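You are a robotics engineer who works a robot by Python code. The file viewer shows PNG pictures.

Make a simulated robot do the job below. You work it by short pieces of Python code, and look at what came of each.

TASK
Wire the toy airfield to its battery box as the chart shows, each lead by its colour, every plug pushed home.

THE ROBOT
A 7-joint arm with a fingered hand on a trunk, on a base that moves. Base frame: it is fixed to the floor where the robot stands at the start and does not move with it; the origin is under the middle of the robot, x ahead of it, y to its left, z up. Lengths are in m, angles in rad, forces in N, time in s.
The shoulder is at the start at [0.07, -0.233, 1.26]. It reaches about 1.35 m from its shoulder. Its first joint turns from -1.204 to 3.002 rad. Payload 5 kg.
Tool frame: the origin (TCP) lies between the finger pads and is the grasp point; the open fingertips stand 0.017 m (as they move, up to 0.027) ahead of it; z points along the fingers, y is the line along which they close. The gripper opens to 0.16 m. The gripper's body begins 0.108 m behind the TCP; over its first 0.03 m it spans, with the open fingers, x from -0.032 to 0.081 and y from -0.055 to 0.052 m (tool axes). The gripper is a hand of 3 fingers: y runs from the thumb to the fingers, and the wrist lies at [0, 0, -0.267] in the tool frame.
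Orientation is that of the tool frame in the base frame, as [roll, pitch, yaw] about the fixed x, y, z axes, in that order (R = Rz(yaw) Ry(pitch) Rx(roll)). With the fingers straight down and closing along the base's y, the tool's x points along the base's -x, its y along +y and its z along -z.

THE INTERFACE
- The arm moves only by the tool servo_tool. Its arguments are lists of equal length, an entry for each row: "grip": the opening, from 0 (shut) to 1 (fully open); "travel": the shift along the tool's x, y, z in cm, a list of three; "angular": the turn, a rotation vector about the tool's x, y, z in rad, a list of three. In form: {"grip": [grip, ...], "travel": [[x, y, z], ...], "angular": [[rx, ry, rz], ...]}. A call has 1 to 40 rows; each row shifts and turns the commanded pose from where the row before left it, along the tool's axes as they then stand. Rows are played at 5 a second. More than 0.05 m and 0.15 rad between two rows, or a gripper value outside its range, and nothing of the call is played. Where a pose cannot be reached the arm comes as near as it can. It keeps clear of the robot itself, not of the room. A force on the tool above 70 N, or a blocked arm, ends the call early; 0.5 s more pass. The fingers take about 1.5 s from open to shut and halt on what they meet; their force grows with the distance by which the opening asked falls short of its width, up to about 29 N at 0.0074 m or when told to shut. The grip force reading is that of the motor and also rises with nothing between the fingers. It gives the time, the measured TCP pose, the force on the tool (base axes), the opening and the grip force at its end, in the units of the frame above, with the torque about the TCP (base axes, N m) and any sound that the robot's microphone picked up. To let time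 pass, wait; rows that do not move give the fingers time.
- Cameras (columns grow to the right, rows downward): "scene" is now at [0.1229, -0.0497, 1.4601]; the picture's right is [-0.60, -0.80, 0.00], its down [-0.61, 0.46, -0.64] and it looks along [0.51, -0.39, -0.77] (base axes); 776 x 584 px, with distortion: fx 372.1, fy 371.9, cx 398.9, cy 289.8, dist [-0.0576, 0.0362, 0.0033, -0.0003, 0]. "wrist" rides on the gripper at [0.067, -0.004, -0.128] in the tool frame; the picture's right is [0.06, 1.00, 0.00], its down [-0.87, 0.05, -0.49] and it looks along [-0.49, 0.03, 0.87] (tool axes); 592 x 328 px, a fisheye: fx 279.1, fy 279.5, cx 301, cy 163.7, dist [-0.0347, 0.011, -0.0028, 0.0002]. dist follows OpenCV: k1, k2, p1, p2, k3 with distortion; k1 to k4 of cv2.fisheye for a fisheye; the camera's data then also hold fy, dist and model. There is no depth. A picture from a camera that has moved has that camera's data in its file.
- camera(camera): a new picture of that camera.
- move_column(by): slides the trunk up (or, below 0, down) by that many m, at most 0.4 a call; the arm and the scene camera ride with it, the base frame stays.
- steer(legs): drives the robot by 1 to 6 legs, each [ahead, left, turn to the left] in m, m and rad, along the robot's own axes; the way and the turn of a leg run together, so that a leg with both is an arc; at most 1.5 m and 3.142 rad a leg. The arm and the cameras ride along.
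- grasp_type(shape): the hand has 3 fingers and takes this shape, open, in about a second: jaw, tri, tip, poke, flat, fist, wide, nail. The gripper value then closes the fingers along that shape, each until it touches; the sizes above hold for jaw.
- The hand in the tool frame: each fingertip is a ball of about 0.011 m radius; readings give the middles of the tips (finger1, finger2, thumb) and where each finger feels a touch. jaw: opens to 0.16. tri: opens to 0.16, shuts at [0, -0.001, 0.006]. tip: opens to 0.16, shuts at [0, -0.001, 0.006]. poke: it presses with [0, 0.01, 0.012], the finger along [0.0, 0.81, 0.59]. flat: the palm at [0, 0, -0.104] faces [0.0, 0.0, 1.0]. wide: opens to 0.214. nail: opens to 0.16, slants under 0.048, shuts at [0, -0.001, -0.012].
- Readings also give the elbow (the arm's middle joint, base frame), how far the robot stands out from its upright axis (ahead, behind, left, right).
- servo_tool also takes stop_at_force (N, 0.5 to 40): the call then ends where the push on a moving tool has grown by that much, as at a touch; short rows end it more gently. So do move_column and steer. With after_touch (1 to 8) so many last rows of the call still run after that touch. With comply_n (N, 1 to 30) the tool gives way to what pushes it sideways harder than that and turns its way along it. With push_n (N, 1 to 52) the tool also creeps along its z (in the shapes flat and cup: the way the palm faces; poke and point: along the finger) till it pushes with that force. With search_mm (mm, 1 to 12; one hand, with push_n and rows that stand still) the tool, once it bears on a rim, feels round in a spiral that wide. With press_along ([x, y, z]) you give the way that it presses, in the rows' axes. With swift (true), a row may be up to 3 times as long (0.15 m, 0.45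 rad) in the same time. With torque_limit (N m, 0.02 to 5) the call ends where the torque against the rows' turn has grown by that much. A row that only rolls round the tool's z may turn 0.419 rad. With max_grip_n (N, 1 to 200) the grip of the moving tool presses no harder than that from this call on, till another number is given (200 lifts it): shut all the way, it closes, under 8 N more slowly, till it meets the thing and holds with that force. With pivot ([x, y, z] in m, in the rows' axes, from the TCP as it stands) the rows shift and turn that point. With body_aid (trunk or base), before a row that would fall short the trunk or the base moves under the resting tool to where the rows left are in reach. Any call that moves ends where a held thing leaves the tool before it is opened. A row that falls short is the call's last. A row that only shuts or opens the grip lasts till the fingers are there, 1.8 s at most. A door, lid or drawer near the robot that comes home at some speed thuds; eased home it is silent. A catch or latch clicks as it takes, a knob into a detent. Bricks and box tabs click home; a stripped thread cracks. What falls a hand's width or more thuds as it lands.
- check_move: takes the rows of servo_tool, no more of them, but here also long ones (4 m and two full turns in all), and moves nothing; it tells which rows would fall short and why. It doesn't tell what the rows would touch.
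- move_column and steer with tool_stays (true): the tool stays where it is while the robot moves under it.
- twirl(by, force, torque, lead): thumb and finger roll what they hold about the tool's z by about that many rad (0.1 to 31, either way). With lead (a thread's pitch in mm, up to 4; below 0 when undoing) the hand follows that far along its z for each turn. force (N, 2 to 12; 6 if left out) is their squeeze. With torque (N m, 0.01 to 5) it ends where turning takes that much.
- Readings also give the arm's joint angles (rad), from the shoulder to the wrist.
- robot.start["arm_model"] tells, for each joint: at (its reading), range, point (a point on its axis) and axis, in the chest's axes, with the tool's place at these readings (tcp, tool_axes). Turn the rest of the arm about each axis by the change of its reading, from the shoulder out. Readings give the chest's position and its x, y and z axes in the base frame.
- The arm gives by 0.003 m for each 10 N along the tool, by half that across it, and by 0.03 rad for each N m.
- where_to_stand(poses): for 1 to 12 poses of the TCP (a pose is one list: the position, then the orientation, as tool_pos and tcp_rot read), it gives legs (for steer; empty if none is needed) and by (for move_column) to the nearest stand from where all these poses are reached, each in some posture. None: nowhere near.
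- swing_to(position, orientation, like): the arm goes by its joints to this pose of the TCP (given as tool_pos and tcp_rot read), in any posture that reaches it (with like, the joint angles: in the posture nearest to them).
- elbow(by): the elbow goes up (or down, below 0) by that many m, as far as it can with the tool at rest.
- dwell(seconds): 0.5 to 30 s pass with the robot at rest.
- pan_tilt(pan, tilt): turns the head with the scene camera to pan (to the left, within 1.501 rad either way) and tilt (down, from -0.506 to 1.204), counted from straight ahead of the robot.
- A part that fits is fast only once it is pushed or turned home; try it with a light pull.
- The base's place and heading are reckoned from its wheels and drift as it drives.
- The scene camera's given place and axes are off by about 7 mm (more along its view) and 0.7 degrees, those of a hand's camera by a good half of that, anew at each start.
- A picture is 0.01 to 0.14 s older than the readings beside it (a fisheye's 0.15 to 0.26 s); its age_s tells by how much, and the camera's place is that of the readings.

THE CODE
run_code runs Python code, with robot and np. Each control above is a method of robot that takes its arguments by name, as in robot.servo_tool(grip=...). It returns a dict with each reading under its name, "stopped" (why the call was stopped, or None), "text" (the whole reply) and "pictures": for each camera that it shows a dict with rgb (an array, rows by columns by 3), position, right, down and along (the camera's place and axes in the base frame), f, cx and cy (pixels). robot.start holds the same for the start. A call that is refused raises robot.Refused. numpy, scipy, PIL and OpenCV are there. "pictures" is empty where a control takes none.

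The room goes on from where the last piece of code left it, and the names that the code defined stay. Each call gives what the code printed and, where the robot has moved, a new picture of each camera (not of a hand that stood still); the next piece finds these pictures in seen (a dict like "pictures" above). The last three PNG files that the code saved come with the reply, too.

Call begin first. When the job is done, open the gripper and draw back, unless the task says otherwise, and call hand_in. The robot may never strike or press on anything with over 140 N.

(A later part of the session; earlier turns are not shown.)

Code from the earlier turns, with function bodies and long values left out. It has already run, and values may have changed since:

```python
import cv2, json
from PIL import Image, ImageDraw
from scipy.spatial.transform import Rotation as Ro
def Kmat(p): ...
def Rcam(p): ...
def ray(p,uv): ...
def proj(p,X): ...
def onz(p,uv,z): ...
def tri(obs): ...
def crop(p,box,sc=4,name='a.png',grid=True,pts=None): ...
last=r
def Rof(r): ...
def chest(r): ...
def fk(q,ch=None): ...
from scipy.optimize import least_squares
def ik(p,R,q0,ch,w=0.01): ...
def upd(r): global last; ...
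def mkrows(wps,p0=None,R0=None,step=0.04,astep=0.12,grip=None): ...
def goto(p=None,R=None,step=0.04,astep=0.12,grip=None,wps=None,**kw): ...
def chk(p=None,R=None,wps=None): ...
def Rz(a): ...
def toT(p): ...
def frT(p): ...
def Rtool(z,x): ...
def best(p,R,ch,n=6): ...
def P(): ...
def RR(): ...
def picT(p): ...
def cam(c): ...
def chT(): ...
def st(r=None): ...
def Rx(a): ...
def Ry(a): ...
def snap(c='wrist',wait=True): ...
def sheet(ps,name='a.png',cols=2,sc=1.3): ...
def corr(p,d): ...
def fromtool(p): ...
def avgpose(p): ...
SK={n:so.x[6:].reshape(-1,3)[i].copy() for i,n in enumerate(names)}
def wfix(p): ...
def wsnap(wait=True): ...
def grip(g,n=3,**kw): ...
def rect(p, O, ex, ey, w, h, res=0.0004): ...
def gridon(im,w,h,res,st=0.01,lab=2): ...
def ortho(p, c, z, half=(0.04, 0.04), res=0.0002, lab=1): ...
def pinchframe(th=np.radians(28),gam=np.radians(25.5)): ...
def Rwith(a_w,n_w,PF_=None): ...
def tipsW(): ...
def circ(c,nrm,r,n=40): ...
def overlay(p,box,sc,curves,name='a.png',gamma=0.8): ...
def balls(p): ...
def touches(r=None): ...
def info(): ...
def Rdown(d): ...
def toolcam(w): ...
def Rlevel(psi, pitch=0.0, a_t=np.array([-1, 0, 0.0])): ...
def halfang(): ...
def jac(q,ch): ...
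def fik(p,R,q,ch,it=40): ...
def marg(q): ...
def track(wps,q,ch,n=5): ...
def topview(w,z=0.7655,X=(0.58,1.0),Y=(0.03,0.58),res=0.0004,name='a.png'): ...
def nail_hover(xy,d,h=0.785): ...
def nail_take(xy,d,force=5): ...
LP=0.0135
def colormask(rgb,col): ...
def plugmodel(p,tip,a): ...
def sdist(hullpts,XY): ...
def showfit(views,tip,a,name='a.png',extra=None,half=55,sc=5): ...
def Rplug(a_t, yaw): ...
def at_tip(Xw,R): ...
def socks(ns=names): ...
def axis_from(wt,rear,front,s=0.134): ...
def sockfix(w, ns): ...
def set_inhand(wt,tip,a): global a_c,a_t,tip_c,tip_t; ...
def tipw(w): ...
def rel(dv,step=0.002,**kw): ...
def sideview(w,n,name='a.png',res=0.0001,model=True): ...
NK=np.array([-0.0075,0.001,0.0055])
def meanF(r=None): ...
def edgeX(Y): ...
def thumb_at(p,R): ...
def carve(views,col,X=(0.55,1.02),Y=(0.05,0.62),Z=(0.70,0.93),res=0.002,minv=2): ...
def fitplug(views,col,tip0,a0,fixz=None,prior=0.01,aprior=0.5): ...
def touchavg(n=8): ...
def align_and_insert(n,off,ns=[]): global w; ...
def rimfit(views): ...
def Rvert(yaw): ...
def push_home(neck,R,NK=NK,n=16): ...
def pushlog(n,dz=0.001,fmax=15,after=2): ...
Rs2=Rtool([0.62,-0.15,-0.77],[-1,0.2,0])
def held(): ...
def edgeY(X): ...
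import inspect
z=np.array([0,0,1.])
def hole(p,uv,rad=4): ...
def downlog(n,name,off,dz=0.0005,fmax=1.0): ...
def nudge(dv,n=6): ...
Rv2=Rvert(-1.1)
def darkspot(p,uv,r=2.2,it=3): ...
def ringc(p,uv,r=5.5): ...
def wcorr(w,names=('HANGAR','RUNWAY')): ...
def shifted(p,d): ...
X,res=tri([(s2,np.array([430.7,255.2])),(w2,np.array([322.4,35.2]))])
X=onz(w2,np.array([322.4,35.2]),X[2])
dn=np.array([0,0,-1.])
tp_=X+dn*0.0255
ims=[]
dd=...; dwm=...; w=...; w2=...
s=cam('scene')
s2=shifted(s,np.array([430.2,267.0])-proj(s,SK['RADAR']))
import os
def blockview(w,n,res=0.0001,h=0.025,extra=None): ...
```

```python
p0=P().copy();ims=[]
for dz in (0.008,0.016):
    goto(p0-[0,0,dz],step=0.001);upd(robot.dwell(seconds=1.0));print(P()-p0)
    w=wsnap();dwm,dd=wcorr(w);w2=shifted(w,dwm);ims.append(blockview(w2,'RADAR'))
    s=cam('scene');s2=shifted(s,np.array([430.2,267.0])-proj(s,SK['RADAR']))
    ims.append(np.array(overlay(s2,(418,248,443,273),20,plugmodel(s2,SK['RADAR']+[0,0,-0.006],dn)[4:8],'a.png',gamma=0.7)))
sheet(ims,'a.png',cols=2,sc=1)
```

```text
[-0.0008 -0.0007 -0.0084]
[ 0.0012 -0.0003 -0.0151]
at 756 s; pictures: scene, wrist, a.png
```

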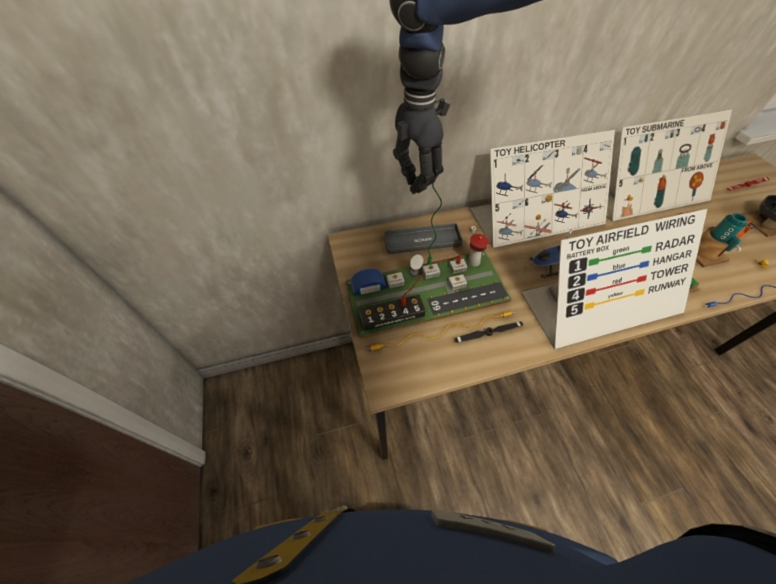

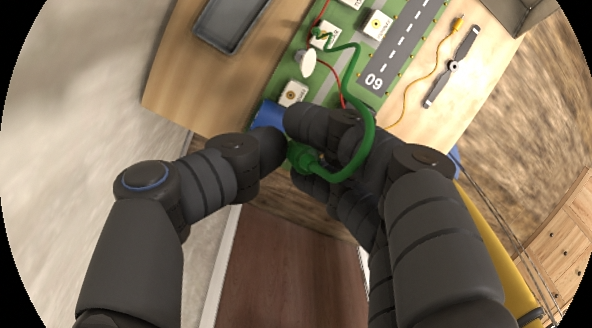

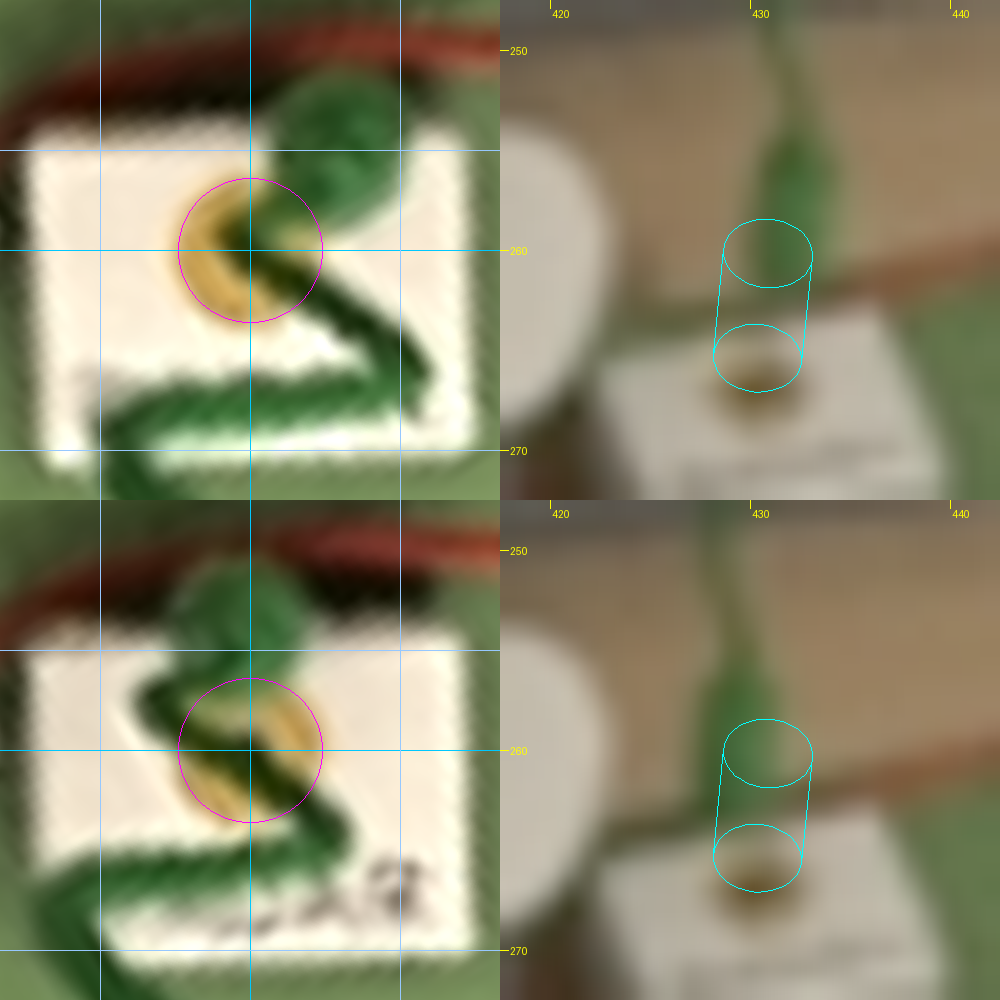

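```python
goto(p0+[0,0,0.004],step=0.005);ims=[]
for k in range(8):
    w=wsnap(False);dwm,dd=wcorr(w);w2=shifted(w,dwm);ims.append(cv2.resize(blockview(w2,'RADAR'),(375,375)));print(last['time_s'],P()-p0)
    upd(robot.dwell(seconds=0.8))
sheet(ims,'a.png',cols=4,sc=1)
```

```text
757.0 [-0.0004  0.      0.0049]
758.2 [-0.001  -0.0004  0.0029]
759.0 [-0.001  -0.0004  0.0029]
759.8 [-0.001  -0.0004  0.0029]
760.6 [-0.001  -0.0004  0.0029]
761.4 [-0.001  -0.0004  0.0029]
762.2 [-0.001  -0.0004  0.0029]
763.0 [-0.001  -0.0004  0.0029]
at 764 s; pictures: scene, wrist, a.png
```

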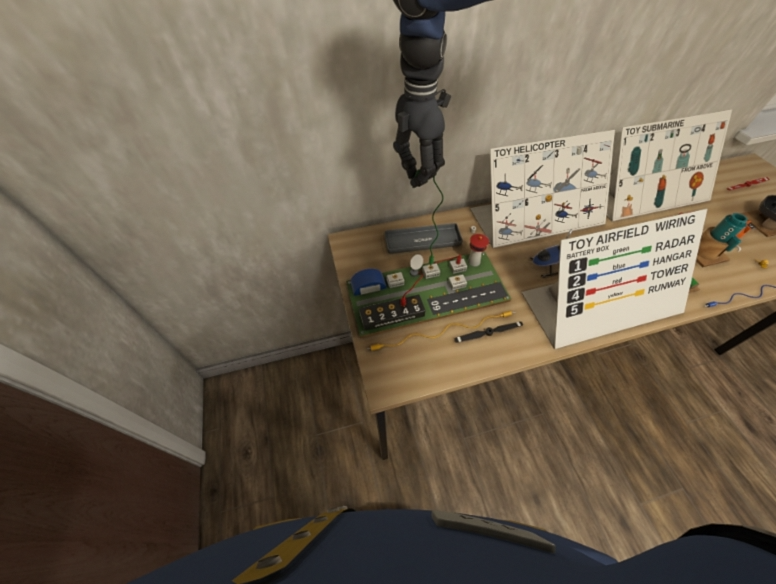

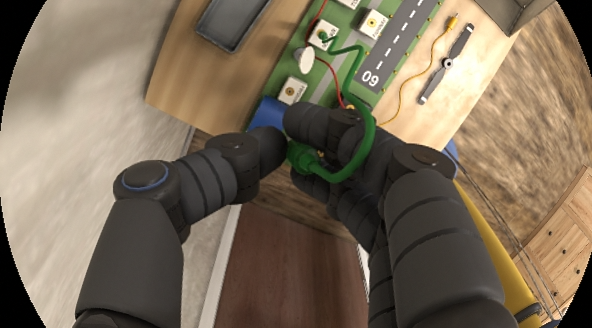

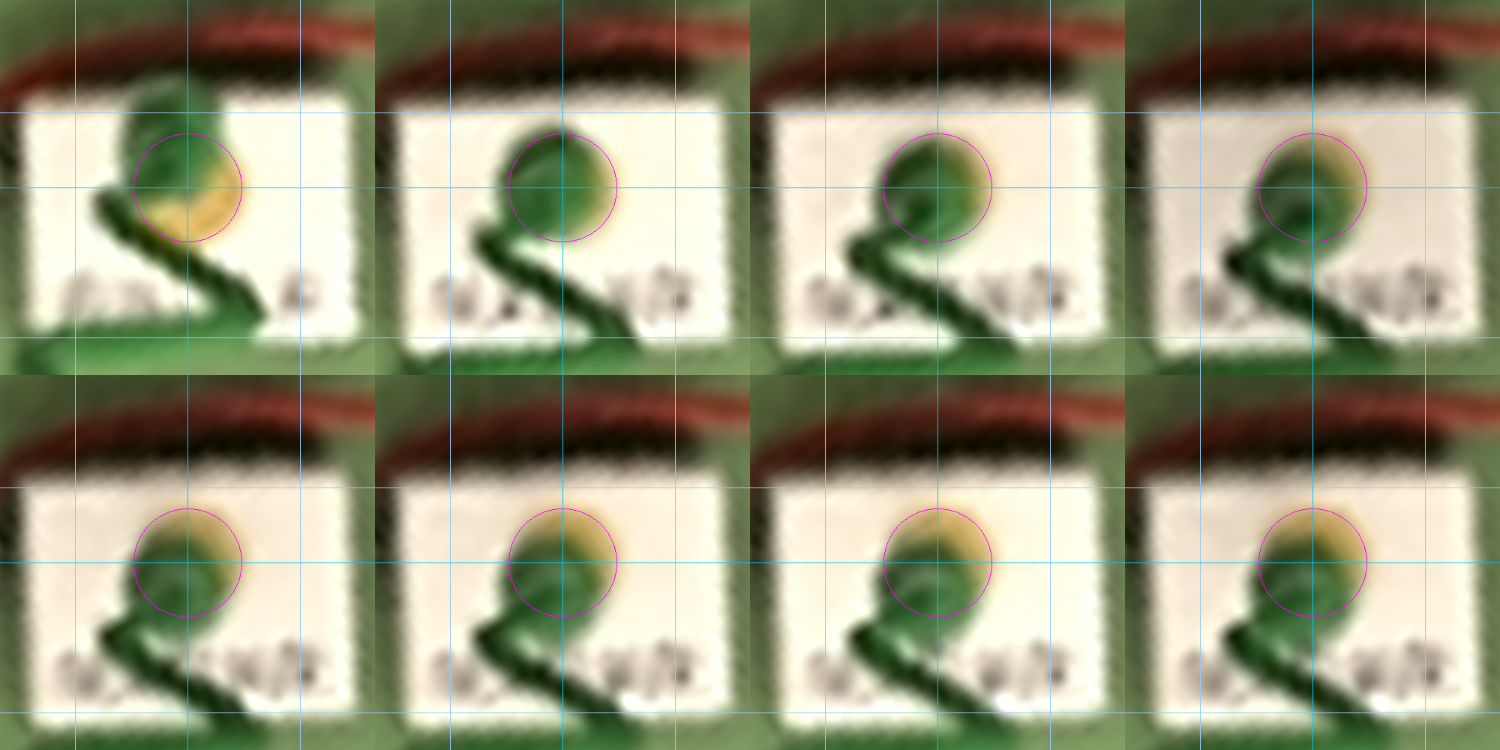

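```python
def bobfit(w2,n,h,col='green',show=True):
    # offset (dX,dY) of an upright hanging plug, pin tip h above the socket, from socket n
    res=0.00025;H=0.02
    im=rect(w2,SK[n],np.array([0,-1.,0]),np.array([-1.,0,0]),(-H,H),(-H,H),res).astype(float)
    if col=='green': m=np.clip((im[:,:,1]-im[:,:,0])/(im[:,:,1]+10)/0.22+0.05,0,1)
    elif col=='blue': m=np.clip((im[:,:,2]-im[:,:,0])/(im[:,:,2]+10)/0.4,0,1)
    V,U=(np.mgrid[0:im.shape[0],0:im.shape[1]]+.5)*res-H;Xg=-V;Yg=-U
    c=w2['position']-SK[n]
    def cen(d,hh):
        k=c[2]/(c[2]-hh);return c[:2]+(d-c[:2])*k,k
    def model(x):
        (a,ka),(b,kb)=cen(x[:2],h+LP),cen(x[:2],h+LP+.024)
        ab=b-a;t=np.clip(((Xg-a[0])*ab[0]+(Yg-a[1])*ab[1])/(ab@ab),0,1)
        d=np.hypot(Xg-a[0]-t*ab[0],Yg-a[1]-t*ab[1])-(0.0065+x[2])*(ka+(kb-ka)*t)
        return d,(a+b)/2
    near=(np.hypot(Xg,Yg)<0.011)*m;x=np.array([(Xg*near).sum()/near.sum()+0.003,(Yg*near).sum()/near.sum(),0])
    for it in range(3):
        d,mid=model(x);ang=np.arctan2(Yg-mid[1],Xg-mid[0]);wt=(abs(d)<0.003)*(abs((ang-BOBCORD+np.pi)%(2*np.pi)-np.pi)>0.9)
        x=least_squares(lambda x:np.r_[((1/(1+np.exp(model(x)[0]/0.0006))-m)*wt).ravel(),x[2]/0.0003],x,x_scale=0.001).x
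    o=im.astype(np.uint8).copy();o=cv2.resize(o,None,fx=2.5,fy=2.5,interpolation=cv2.INTER_CUBIC)
    d=cv2.resize(model(x)[0],None,fx=2.5,fy=2.5);o[abs(d)<0.00007]=(255,0,255);o[199:201,:]=(0,200,255);o[:,199:201]=(0,200,255)
    return x,o
BOBCORD=2.4
def bob(n,h,names=('HANGAR','RUNWAY'),col='green'):
    global w,w2
    w=wsnap(False);dwm,dd=wcorr(w,names);w2=shifted(w,dwm);x,o=bobfit(w2,n,h,col);print('t',last['time_s'],'bob',(x*1000).round(2),P());return x,o
ims=[]
for k in range(4):
    x,o=bob('RADAR',0.006+P()[2]-p0[2]);ims.append(o)
    if np.hypot(*x[:2])<0.0006: break
    rel([-x[0],-x[1],0]);upd(robot.dwell(seconds=6))
sheet(ims,'a.png',cols=4,sc=1)
```

```text
t 763.8 bob [-1.3   1.12 -0.83] [0.9714 0.3439 1.1227]
t 770.6 bob [ 0.62 -0.06 -1.01] [0.9737 0.3444 1.1233]
t 776.8 bob [-0.   -0.3  -1.06] [0.9733 0.3442 1.1233]
at 777 s; pictures: scene, wrist, a.png
```

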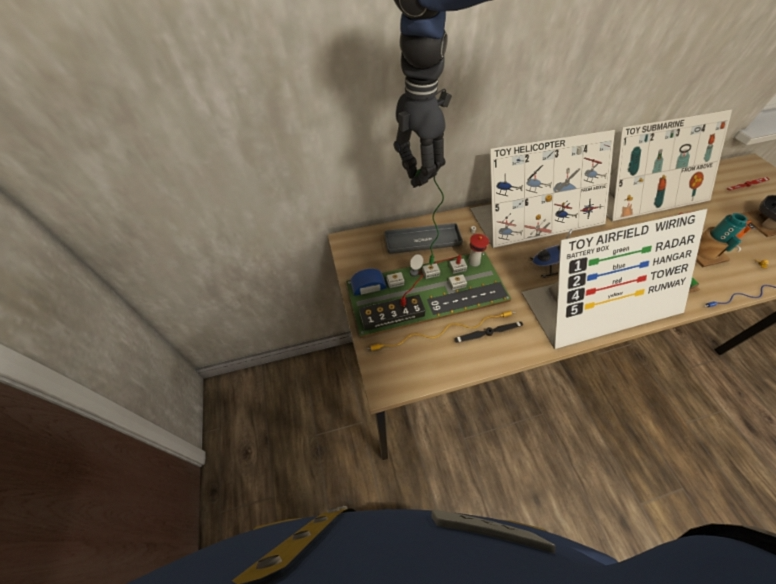

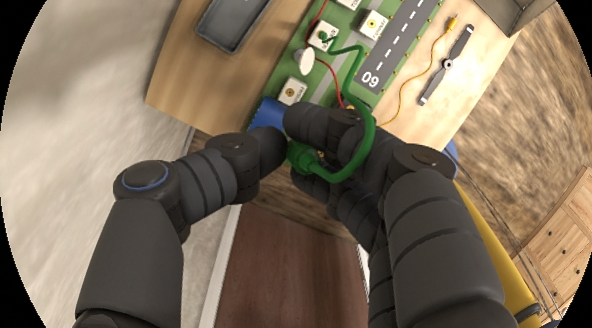

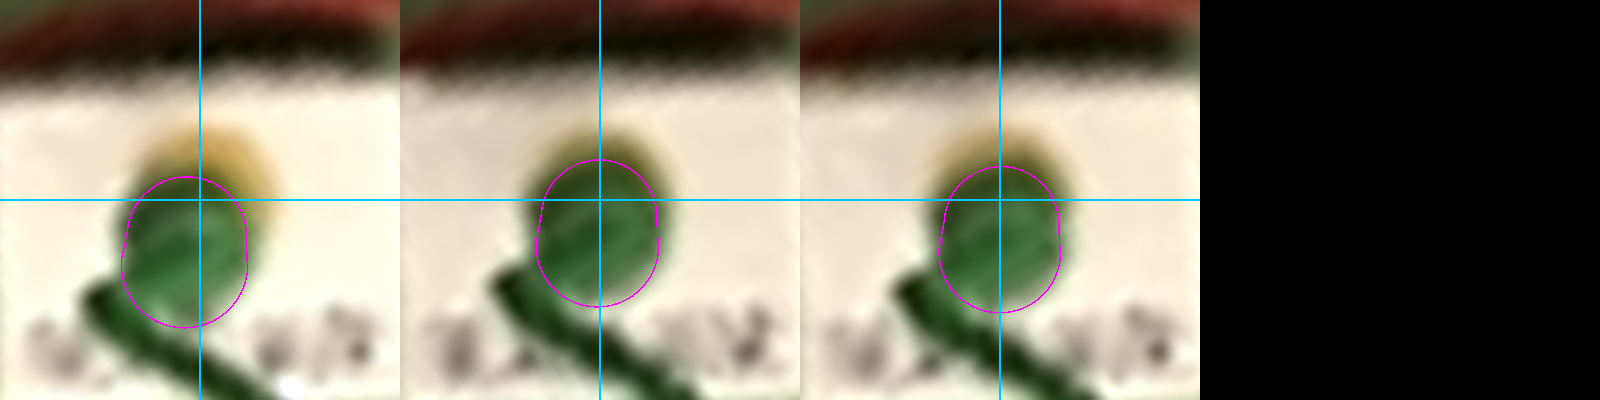

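```python
ims=[];ims2=[]
def lookbob(n='RADAR',hs=(430.2,267.0)):
    global w,w2,s
    w=wsnap(False);dwm,dd=wcorr(w);w2=shifted(w,dwm);ims.append(cv2.resize(blockview(w2,n),(400,400)))
for dz in (0.005,0.004,0.004,0.004):
    Ra_=RR().copy();pa=P().copy()
    upd(robot.move_column(by=-dz));upd(robot.dwell(seconds=1.0));print((P()-pa).round(4),Ro.from_matrix(RR()@Ra_.T).as_rotvec().round(4),P()[2]-p0[2])
    lookbob()
sheet(ims,'a.png',cols=4,sc=1)
s=cam('scene');crop(s,(410,235,450,280),16,'b.png')
```

```text
[-0.0009 -0.0012 -0.0056] [0. 0. 0.] -0.0020999999999999908
[ 0.0001  0.0007 -0.0031] [0. 0. 0.] -0.005199999999999871
[ 0.0007 -0.0011 -0.0032] [0. 0. 0.] -0.008399999999999963
[-0.0008  0.0002 -0.0046] [0. 0. 0.] -0.0129999999999999
at 785 s; pictures: scene, wrist, a.png, b.png
```

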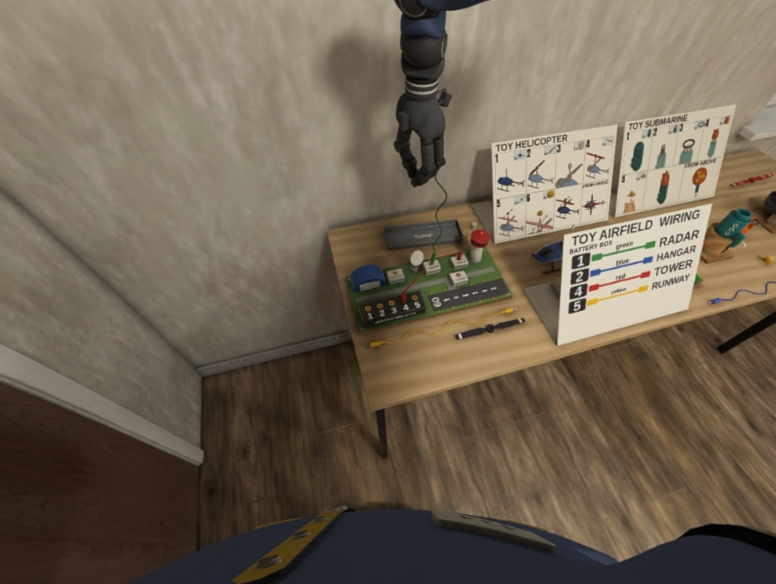

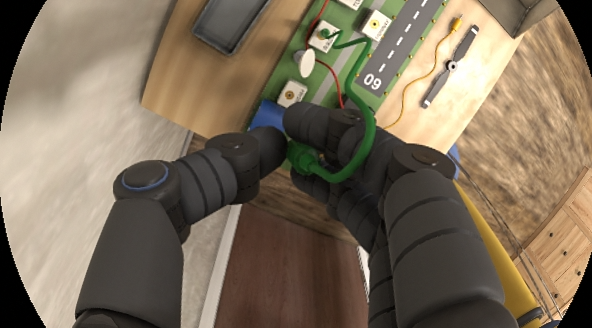

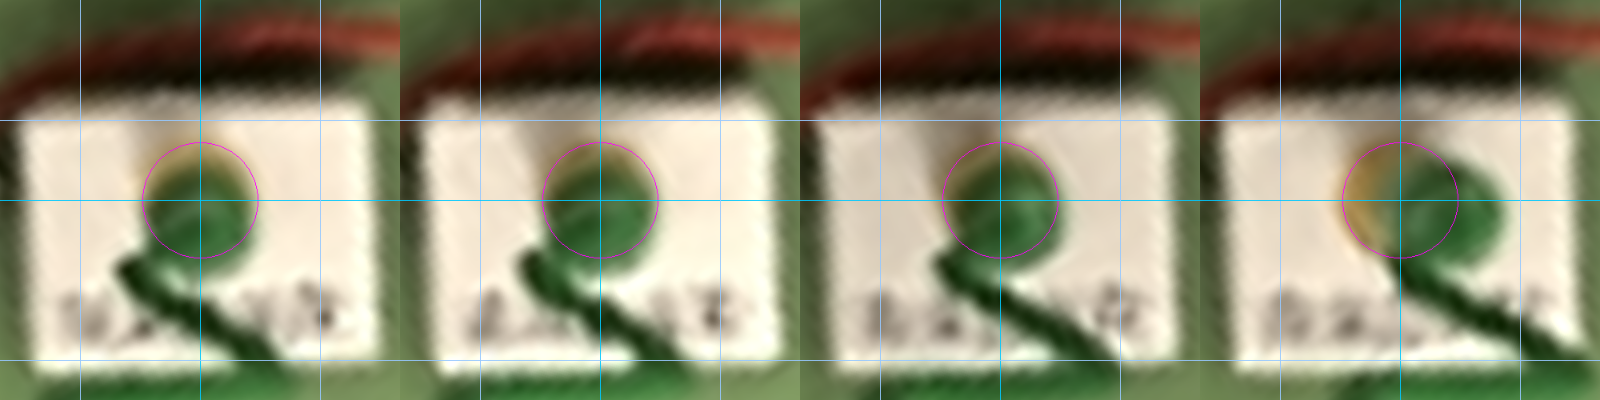

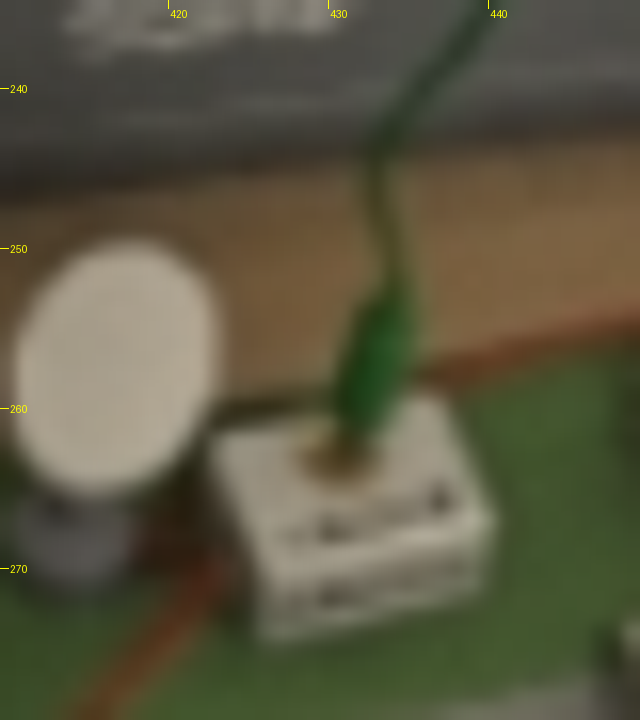

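```python
ims=[];sc_=[]
def scrop(s,n='RADAR',sc=12):
    u=proj(s,SK[n]);return np.array(crop(s,(int(u[0])-16,int(u[1])-22,int(u[0])+17,int(u[1])+11),sc,'b.png'))
for dy in (0.005,0.005,0.0):
    if dy: rel([0,dy,0],step=0.002)
    upd(robot.dwell(seconds=2.0));print(P()-p0);lookbob();s=cam('scene');sc_.append(cv2.resize(scrop(s),(400,400)))
sheet(ims+sc_,'a.png',cols=3,sc=1);os.remove('b.png')
```

```text
[ 0.0004  0.0039 -0.0131]
[ 0.0002  0.0086 -0.0139]
[ 0.0002  0.0086 -0.0139]
at 793 s; pictures: scene, wrist, a.png
```

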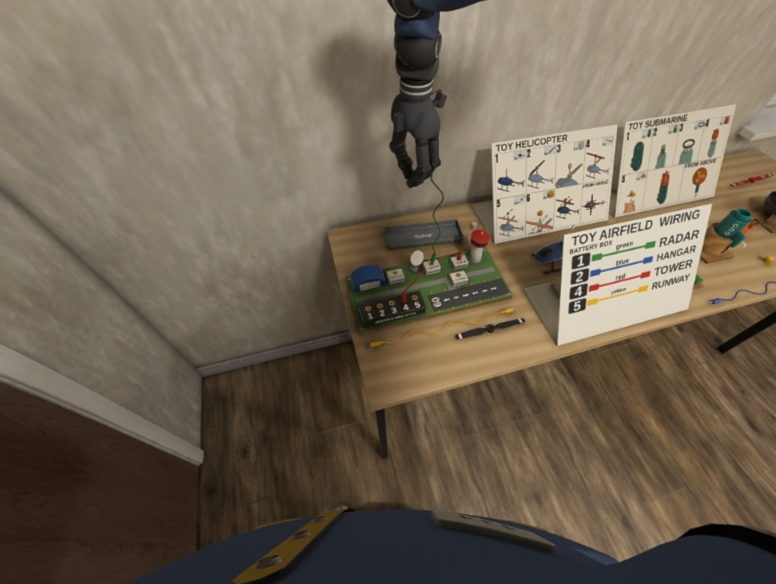

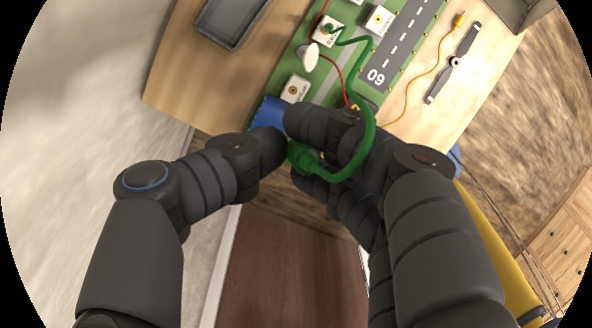

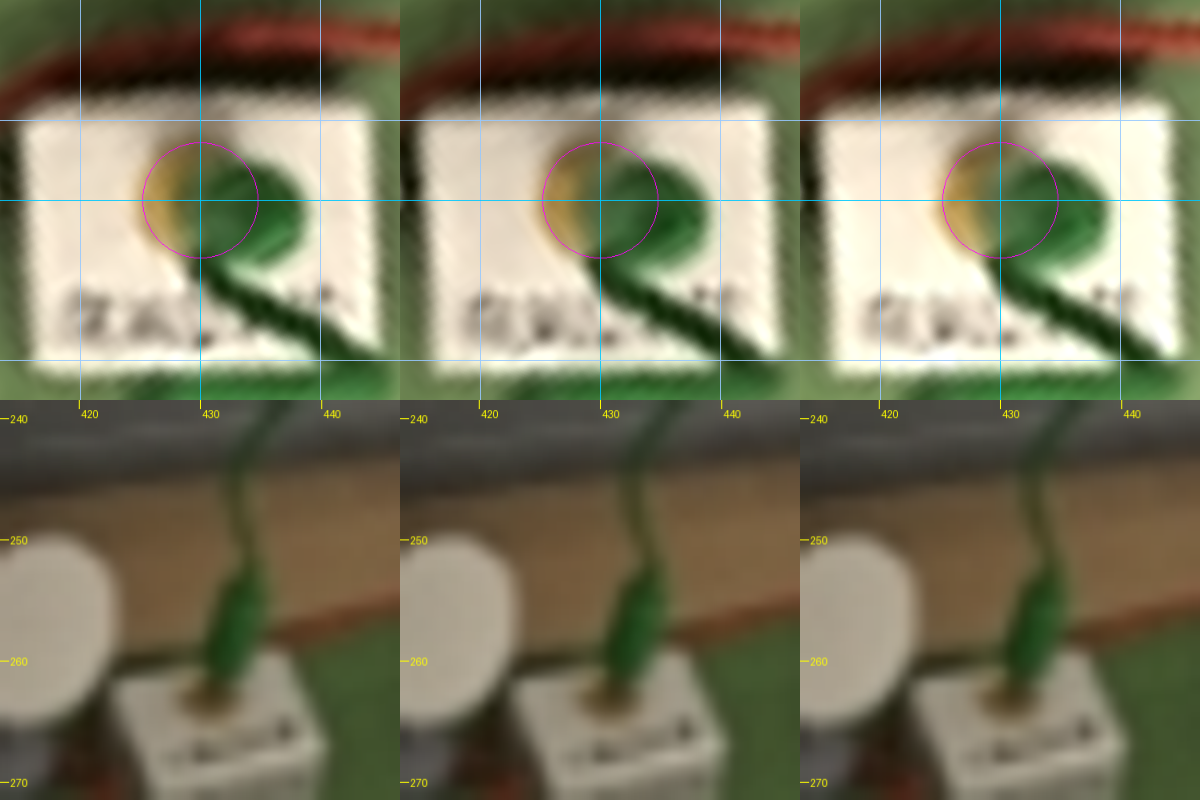

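```python
ims=[];sc_=[]
for dv in ([0,0.01,0],[0,0.01,0],[0,0.012,-0.002],[0,0.012,-0.002]):
    rel(dv,step=0.002)
    upd(robot.dwell(seconds=2.0));print(P()-p0);lookbob();s=cam('scene');sc_.append(cv2.resize(scrop(s),(400,400)))
sheet(ims+sc_,'a.png',cols=4,sc=1);os.remove('b.png')
```

```text
[ 0.0005  0.0209 -0.0123]
[ 0.0003  0.0301 -0.0128]
[ 0.0004  0.0416 -0.0154]
[ 0.001   0.0527 -0.0179]
at 807 s; pictures: scene, wrist, a.png
```

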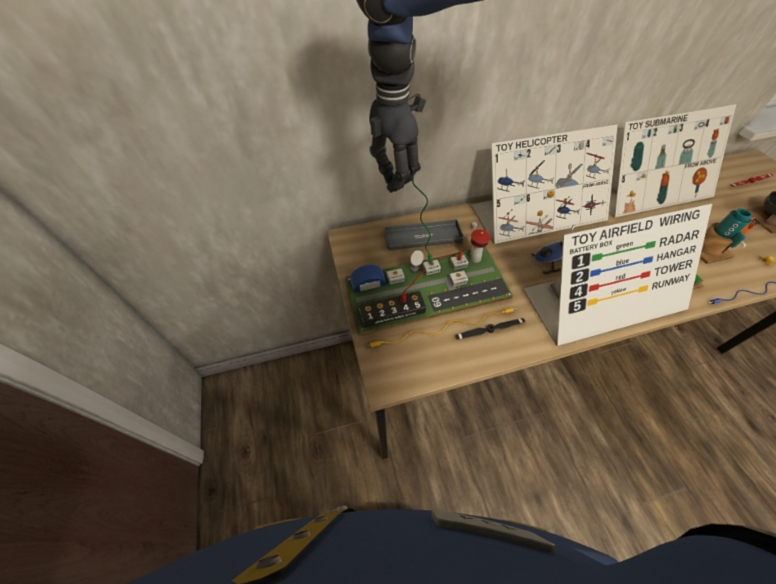

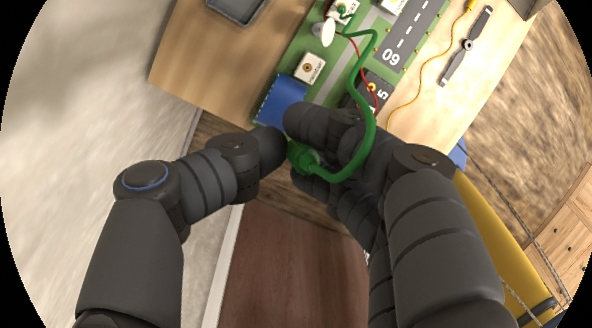

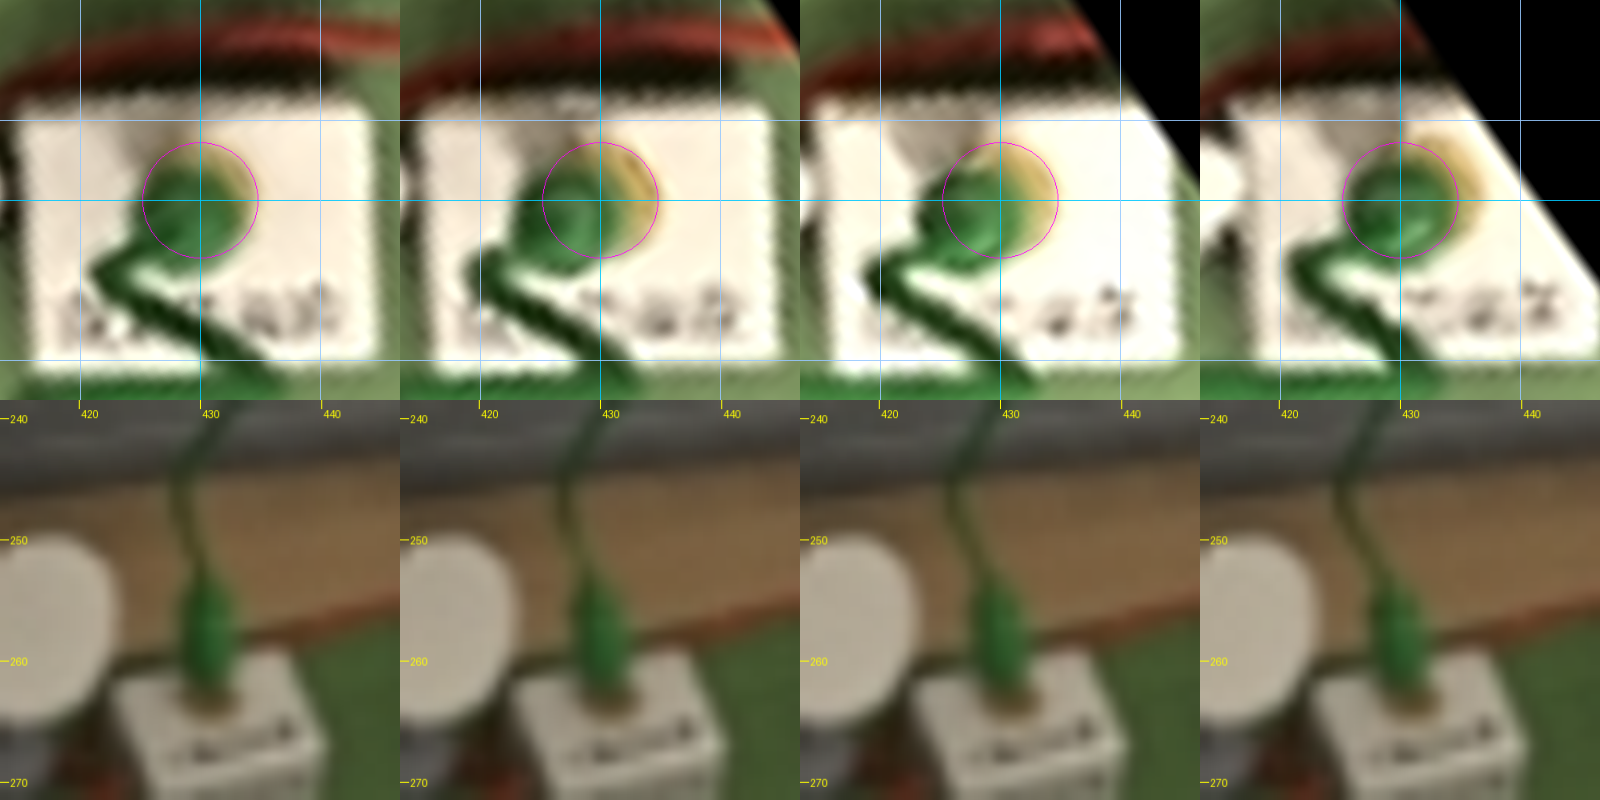

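```python
Rv3=Rvert(-1.3);sc_=[]
for p_,R_ in [([0.955,0.46,1.04],Rv2),([0.93,0.53,0.95],Rv3),([0.905,0.575,0.87],Rv3)]:
    goto(p_,R_,step=0.006,astep=0.03);upd(robot.dwell(seconds=1.0));s=cam('scene');sc_.append(np.array(crop(s,(310,170,470,330),3.3,'b.png')))
sheet(sc_,'a.png',cols=3,sc=1);os.remove('b.png');info()
```

```text
t 822.3 p [0.9063 0.5739 0.8703] F [ 0.4  0.6 -0.1] op 0.0 gf 5.0 tips [[0.0151, 0.0064, 0.0058], [-0.0149, 0.012, 0.0073], [0.0004, -0.0112, 0.0048]] touch [[0.0058, 0.0082, -0.0002], [-0.0077, 0.0081, 0.0081], [-0.0009, -0.0019, 0.0059]] h [0.1045 0.103  0.1055] {}
at 822 s; pictures: scene, wrist, a.png
```

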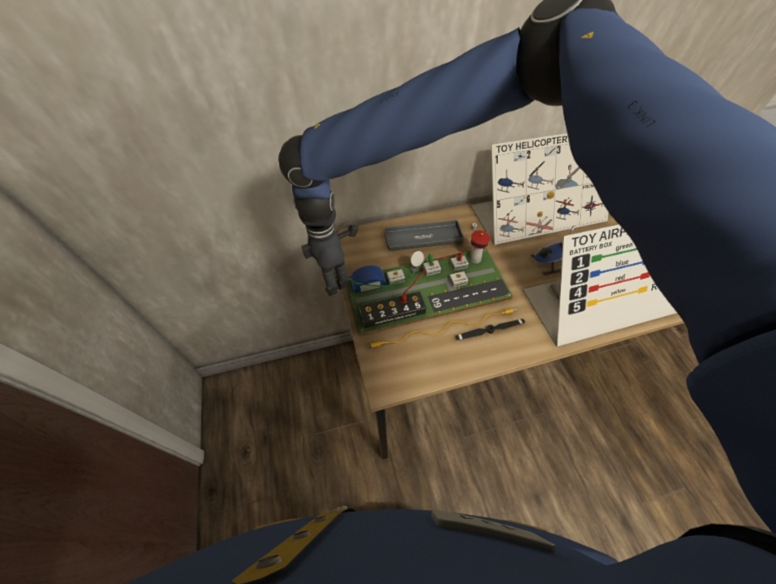

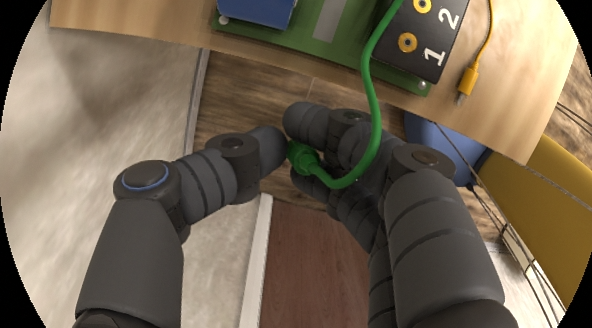

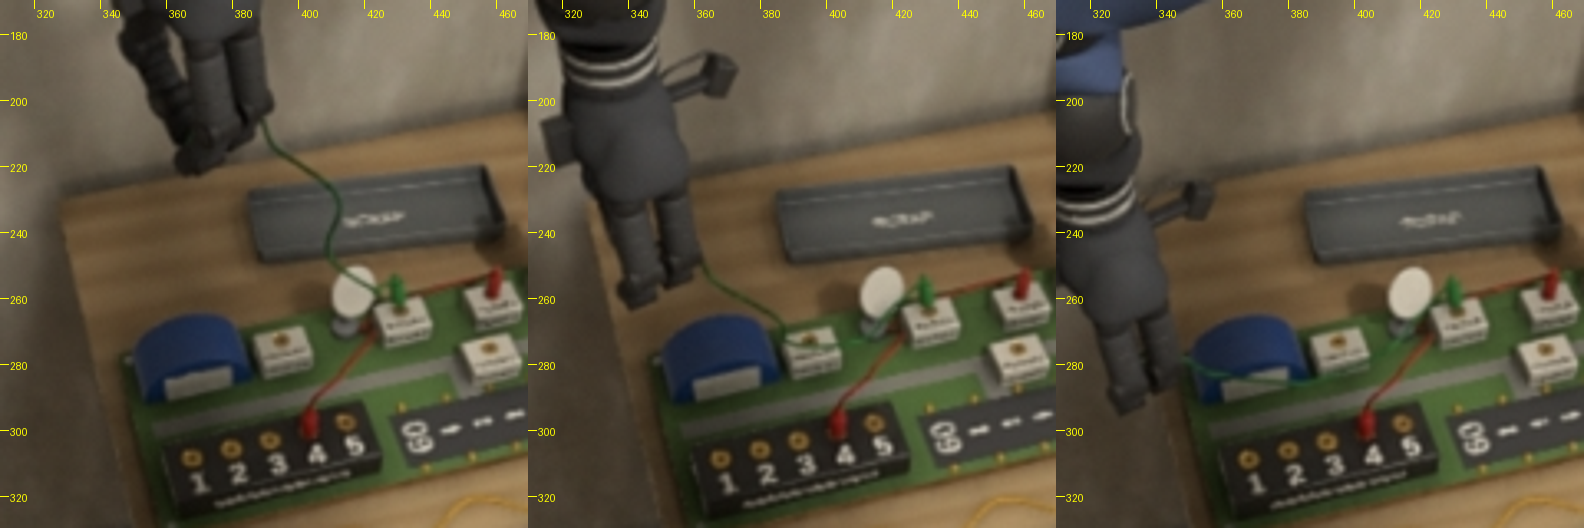

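```python
Rv4=Rvert(-0.95)
goto([0.90,0.588,0.82],Rv4,step=0.006,astep=0.03);goto([0.90,0.592,0.775],Rv4,step=0.005,stop_at_force=3);upd(robot.dwell(seconds=1.0))
s=cam('scene');crop(s,(310,220,470,340),7,'a.png');info()
```

```text
t 828.4 p [0.8995 0.592  0.7752] F [ 0.1 -0.   0.5] op 0.0 gf 4.9 tips [[0.015, 0.0064, 0.0065], [-0.0149, 0.012, 0.0073], [0.0004, -0.0112, 0.0048]] touch [[0.0066, 0.0078, 0.0001], [-0.0076, 0.0078, 0.0081], [-0.0009, -0.0028, 0.0061]] h [0.0087 0.0079 0.0104] {}
at 828 s; pictures: scene, wrist, a.png
```

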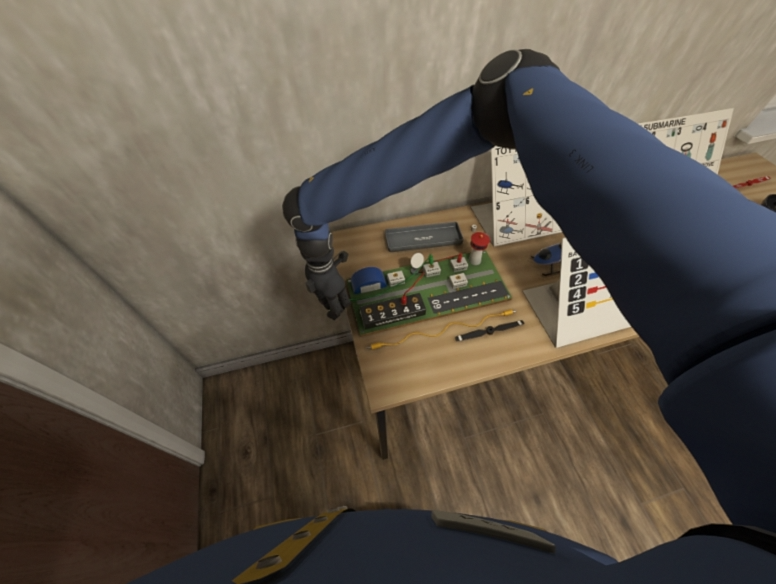

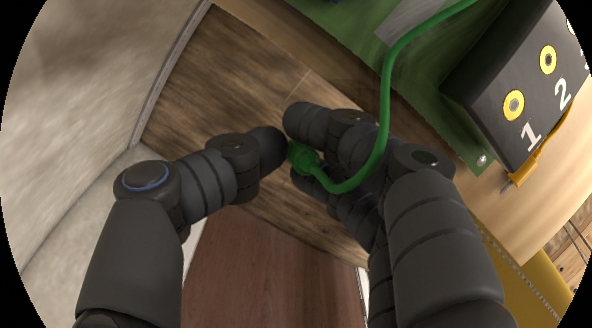

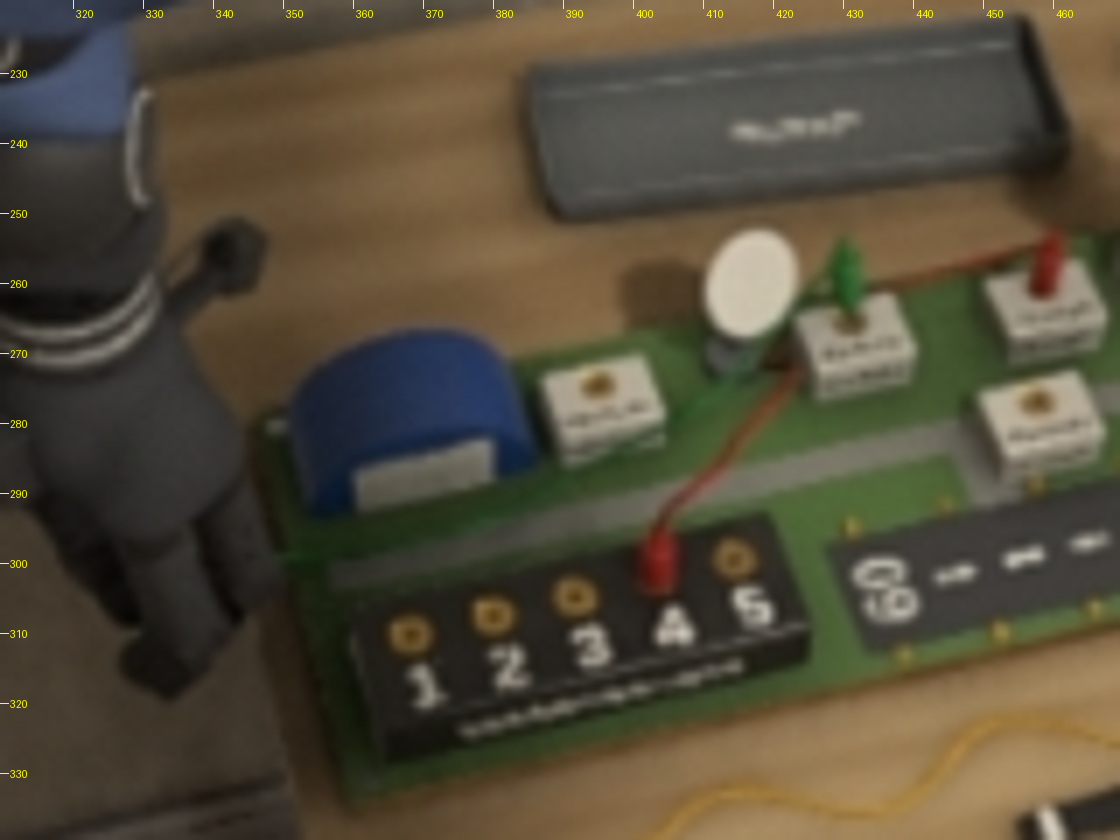

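```python
Rv5=Rvert(-1.53)
goto([0.91,0.596,0.76],Rv5,step=0.004,astep=0.04,stop_at_force=3);upd(robot.dwell(seconds=0.6))
ims=[np.array(Image.fromarray(wsnap()['rgb']))]
for g in (0.1,0.25,0.45,0.65):
    grip(g,n=5);upd(robot.dwell(seconds=1.0));w=wsnap();ims.append(w['rgb']);info()
sheet(ims,'a.png',cols=2,sc=1)
```

```text
t 836.1 p [0.909  0.5956 0.7604] F [0.1 1.2 0.3] op 0.0167 gf 0.0 tips [[0.015, 0.0191, 0.0057], [-0.0152, 0.0199, 0.0052], [-0.0001, -0.0201, 0.0057]] touch None h [-0.0054 -0.0049 -0.0052] {}
t 839.2 p [0.909  0.5956 0.7604] F [-0.4  0.6 -0.4] op 0.0398 gf 0.1 tips [[0.0149, 0.0304, 0.007], [-0.0151, 0.0298, 0.007], [0.0007, -0.0327, 0.0057]] touch None h [-0.0068 -0.0067 -0.0051] {}
t 842.4 p [0.909  0.5956 0.7604] F [-0.5 -0.2 -0.1] op 0.0709 gf 0.0 tips [[0.015, 0.0464, 0.0065], [-0.0151, 0.0466, 0.0051], [-0.0003, -0.0472, 0.0055]] touch None h [-0.0064 -0.0049 -0.0048] {}
t 845.7 p [0.9089 0.5955 0.7604] F [-0.3  0.3 -0.2] op 0.1002 gf 0.1 tips [[0.0149, 0.0617, 0.0076], [-0.0151, 0.0618, 0.0057], [-0.0006, -0.0639, 0.0047]] touch None h [-0.0076 -0.0056 -0.0039] {}
at 846 s; pictures: scene, wrist, a.png
```

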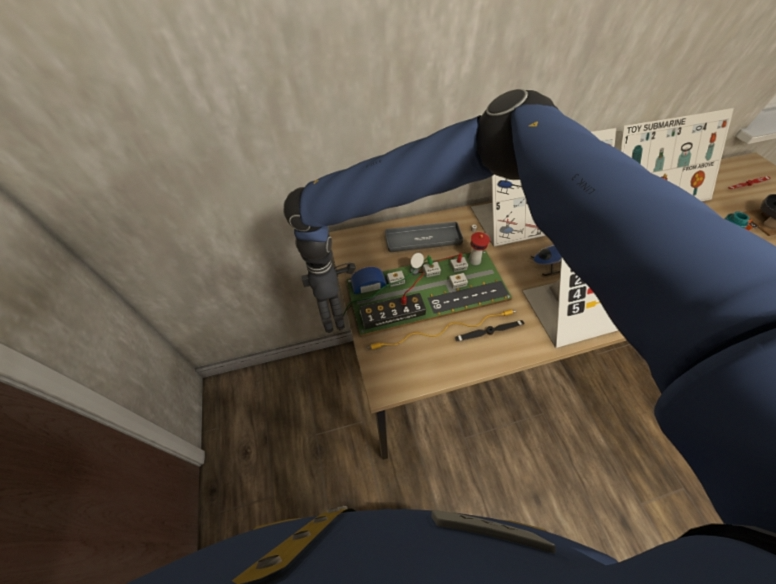

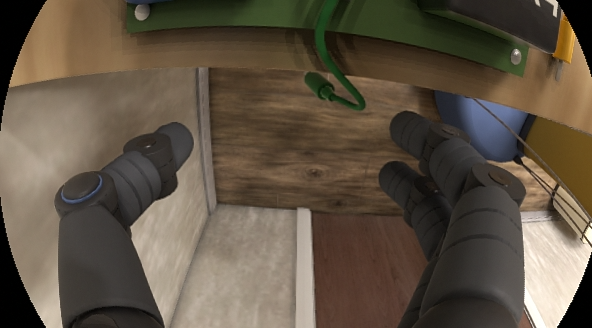

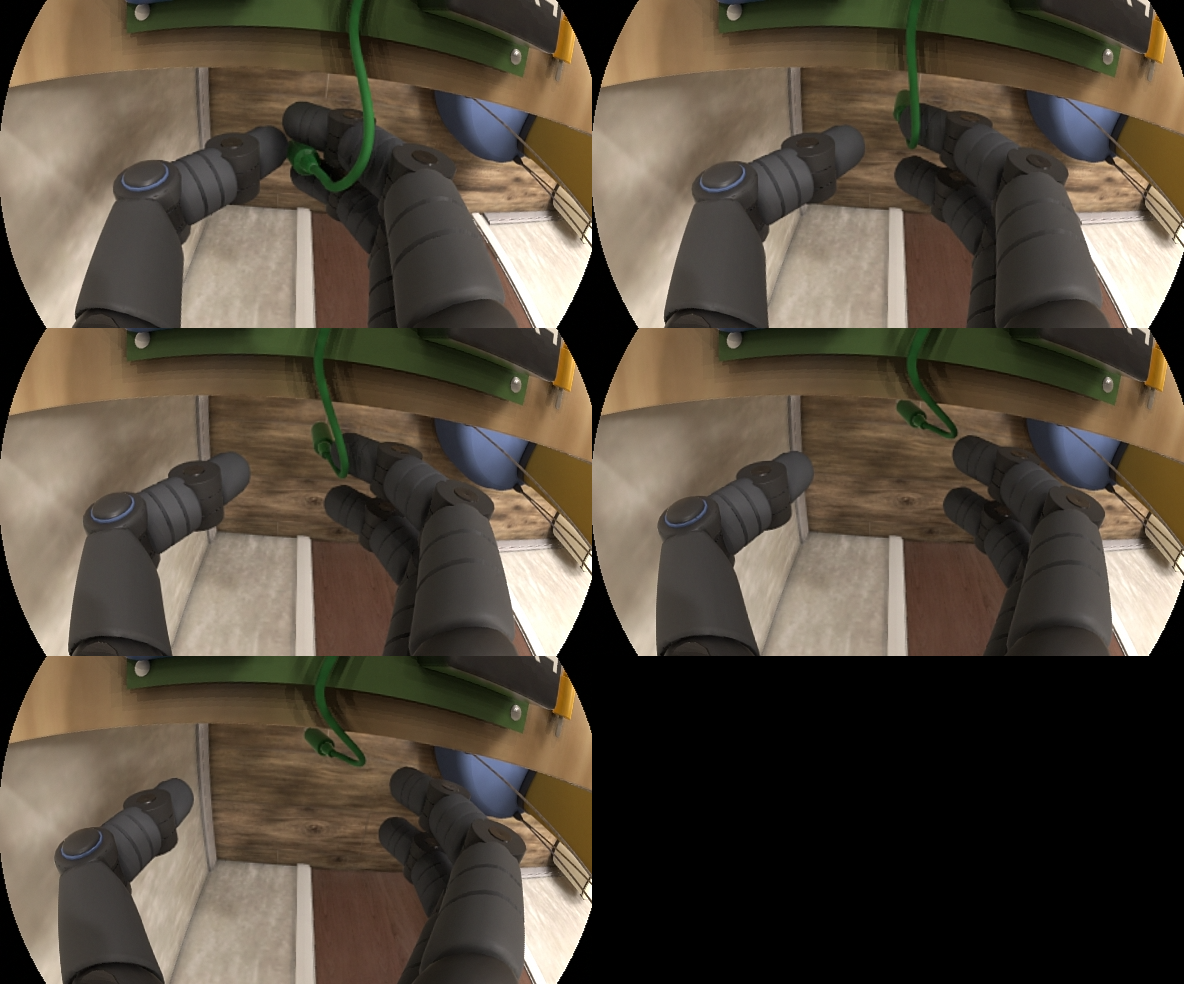

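```python
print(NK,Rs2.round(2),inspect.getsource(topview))
goto(wps=[([0.905,0.63,0.77],Rv5),([0.90,0.62,0.90],Rv5)],step=0.015)
grip(0.3)
Rt=Rvert(-1.6)
goto([0.93,0.33,0.93],Rt,step=0.03);wA=wsnap()
goto([0.875,0.262,0.89],Rs2,step=0.02,astep=0.08);goto([0.875,0.262,0.835],Rs2,step=0.01,stop_at_force=3);wB=wsnap();info()
Image.fromarray(wA['rgb']).resize((1184,656),Image.BICUBIC).save('b.png')
sideview(wB,'RADAR');
```

```text
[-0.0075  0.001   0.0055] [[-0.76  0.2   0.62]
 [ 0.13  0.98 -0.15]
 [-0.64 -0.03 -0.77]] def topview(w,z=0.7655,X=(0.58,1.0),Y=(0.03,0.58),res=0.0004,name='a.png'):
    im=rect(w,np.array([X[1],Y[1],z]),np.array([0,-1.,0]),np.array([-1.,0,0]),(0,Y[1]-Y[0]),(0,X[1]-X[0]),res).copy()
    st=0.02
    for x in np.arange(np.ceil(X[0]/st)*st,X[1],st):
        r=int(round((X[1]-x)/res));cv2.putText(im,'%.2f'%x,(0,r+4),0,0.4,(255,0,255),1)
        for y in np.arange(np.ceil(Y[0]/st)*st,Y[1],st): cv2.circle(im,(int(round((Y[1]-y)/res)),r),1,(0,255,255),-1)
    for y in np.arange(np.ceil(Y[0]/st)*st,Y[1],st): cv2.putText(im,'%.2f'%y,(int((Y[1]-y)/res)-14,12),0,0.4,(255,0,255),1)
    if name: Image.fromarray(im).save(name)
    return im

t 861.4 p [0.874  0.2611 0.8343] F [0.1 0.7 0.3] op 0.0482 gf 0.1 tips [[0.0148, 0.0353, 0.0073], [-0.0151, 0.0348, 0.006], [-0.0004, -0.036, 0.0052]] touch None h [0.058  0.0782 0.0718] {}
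at 861 s; pictures: scene, wrist, b.png, a.png
```

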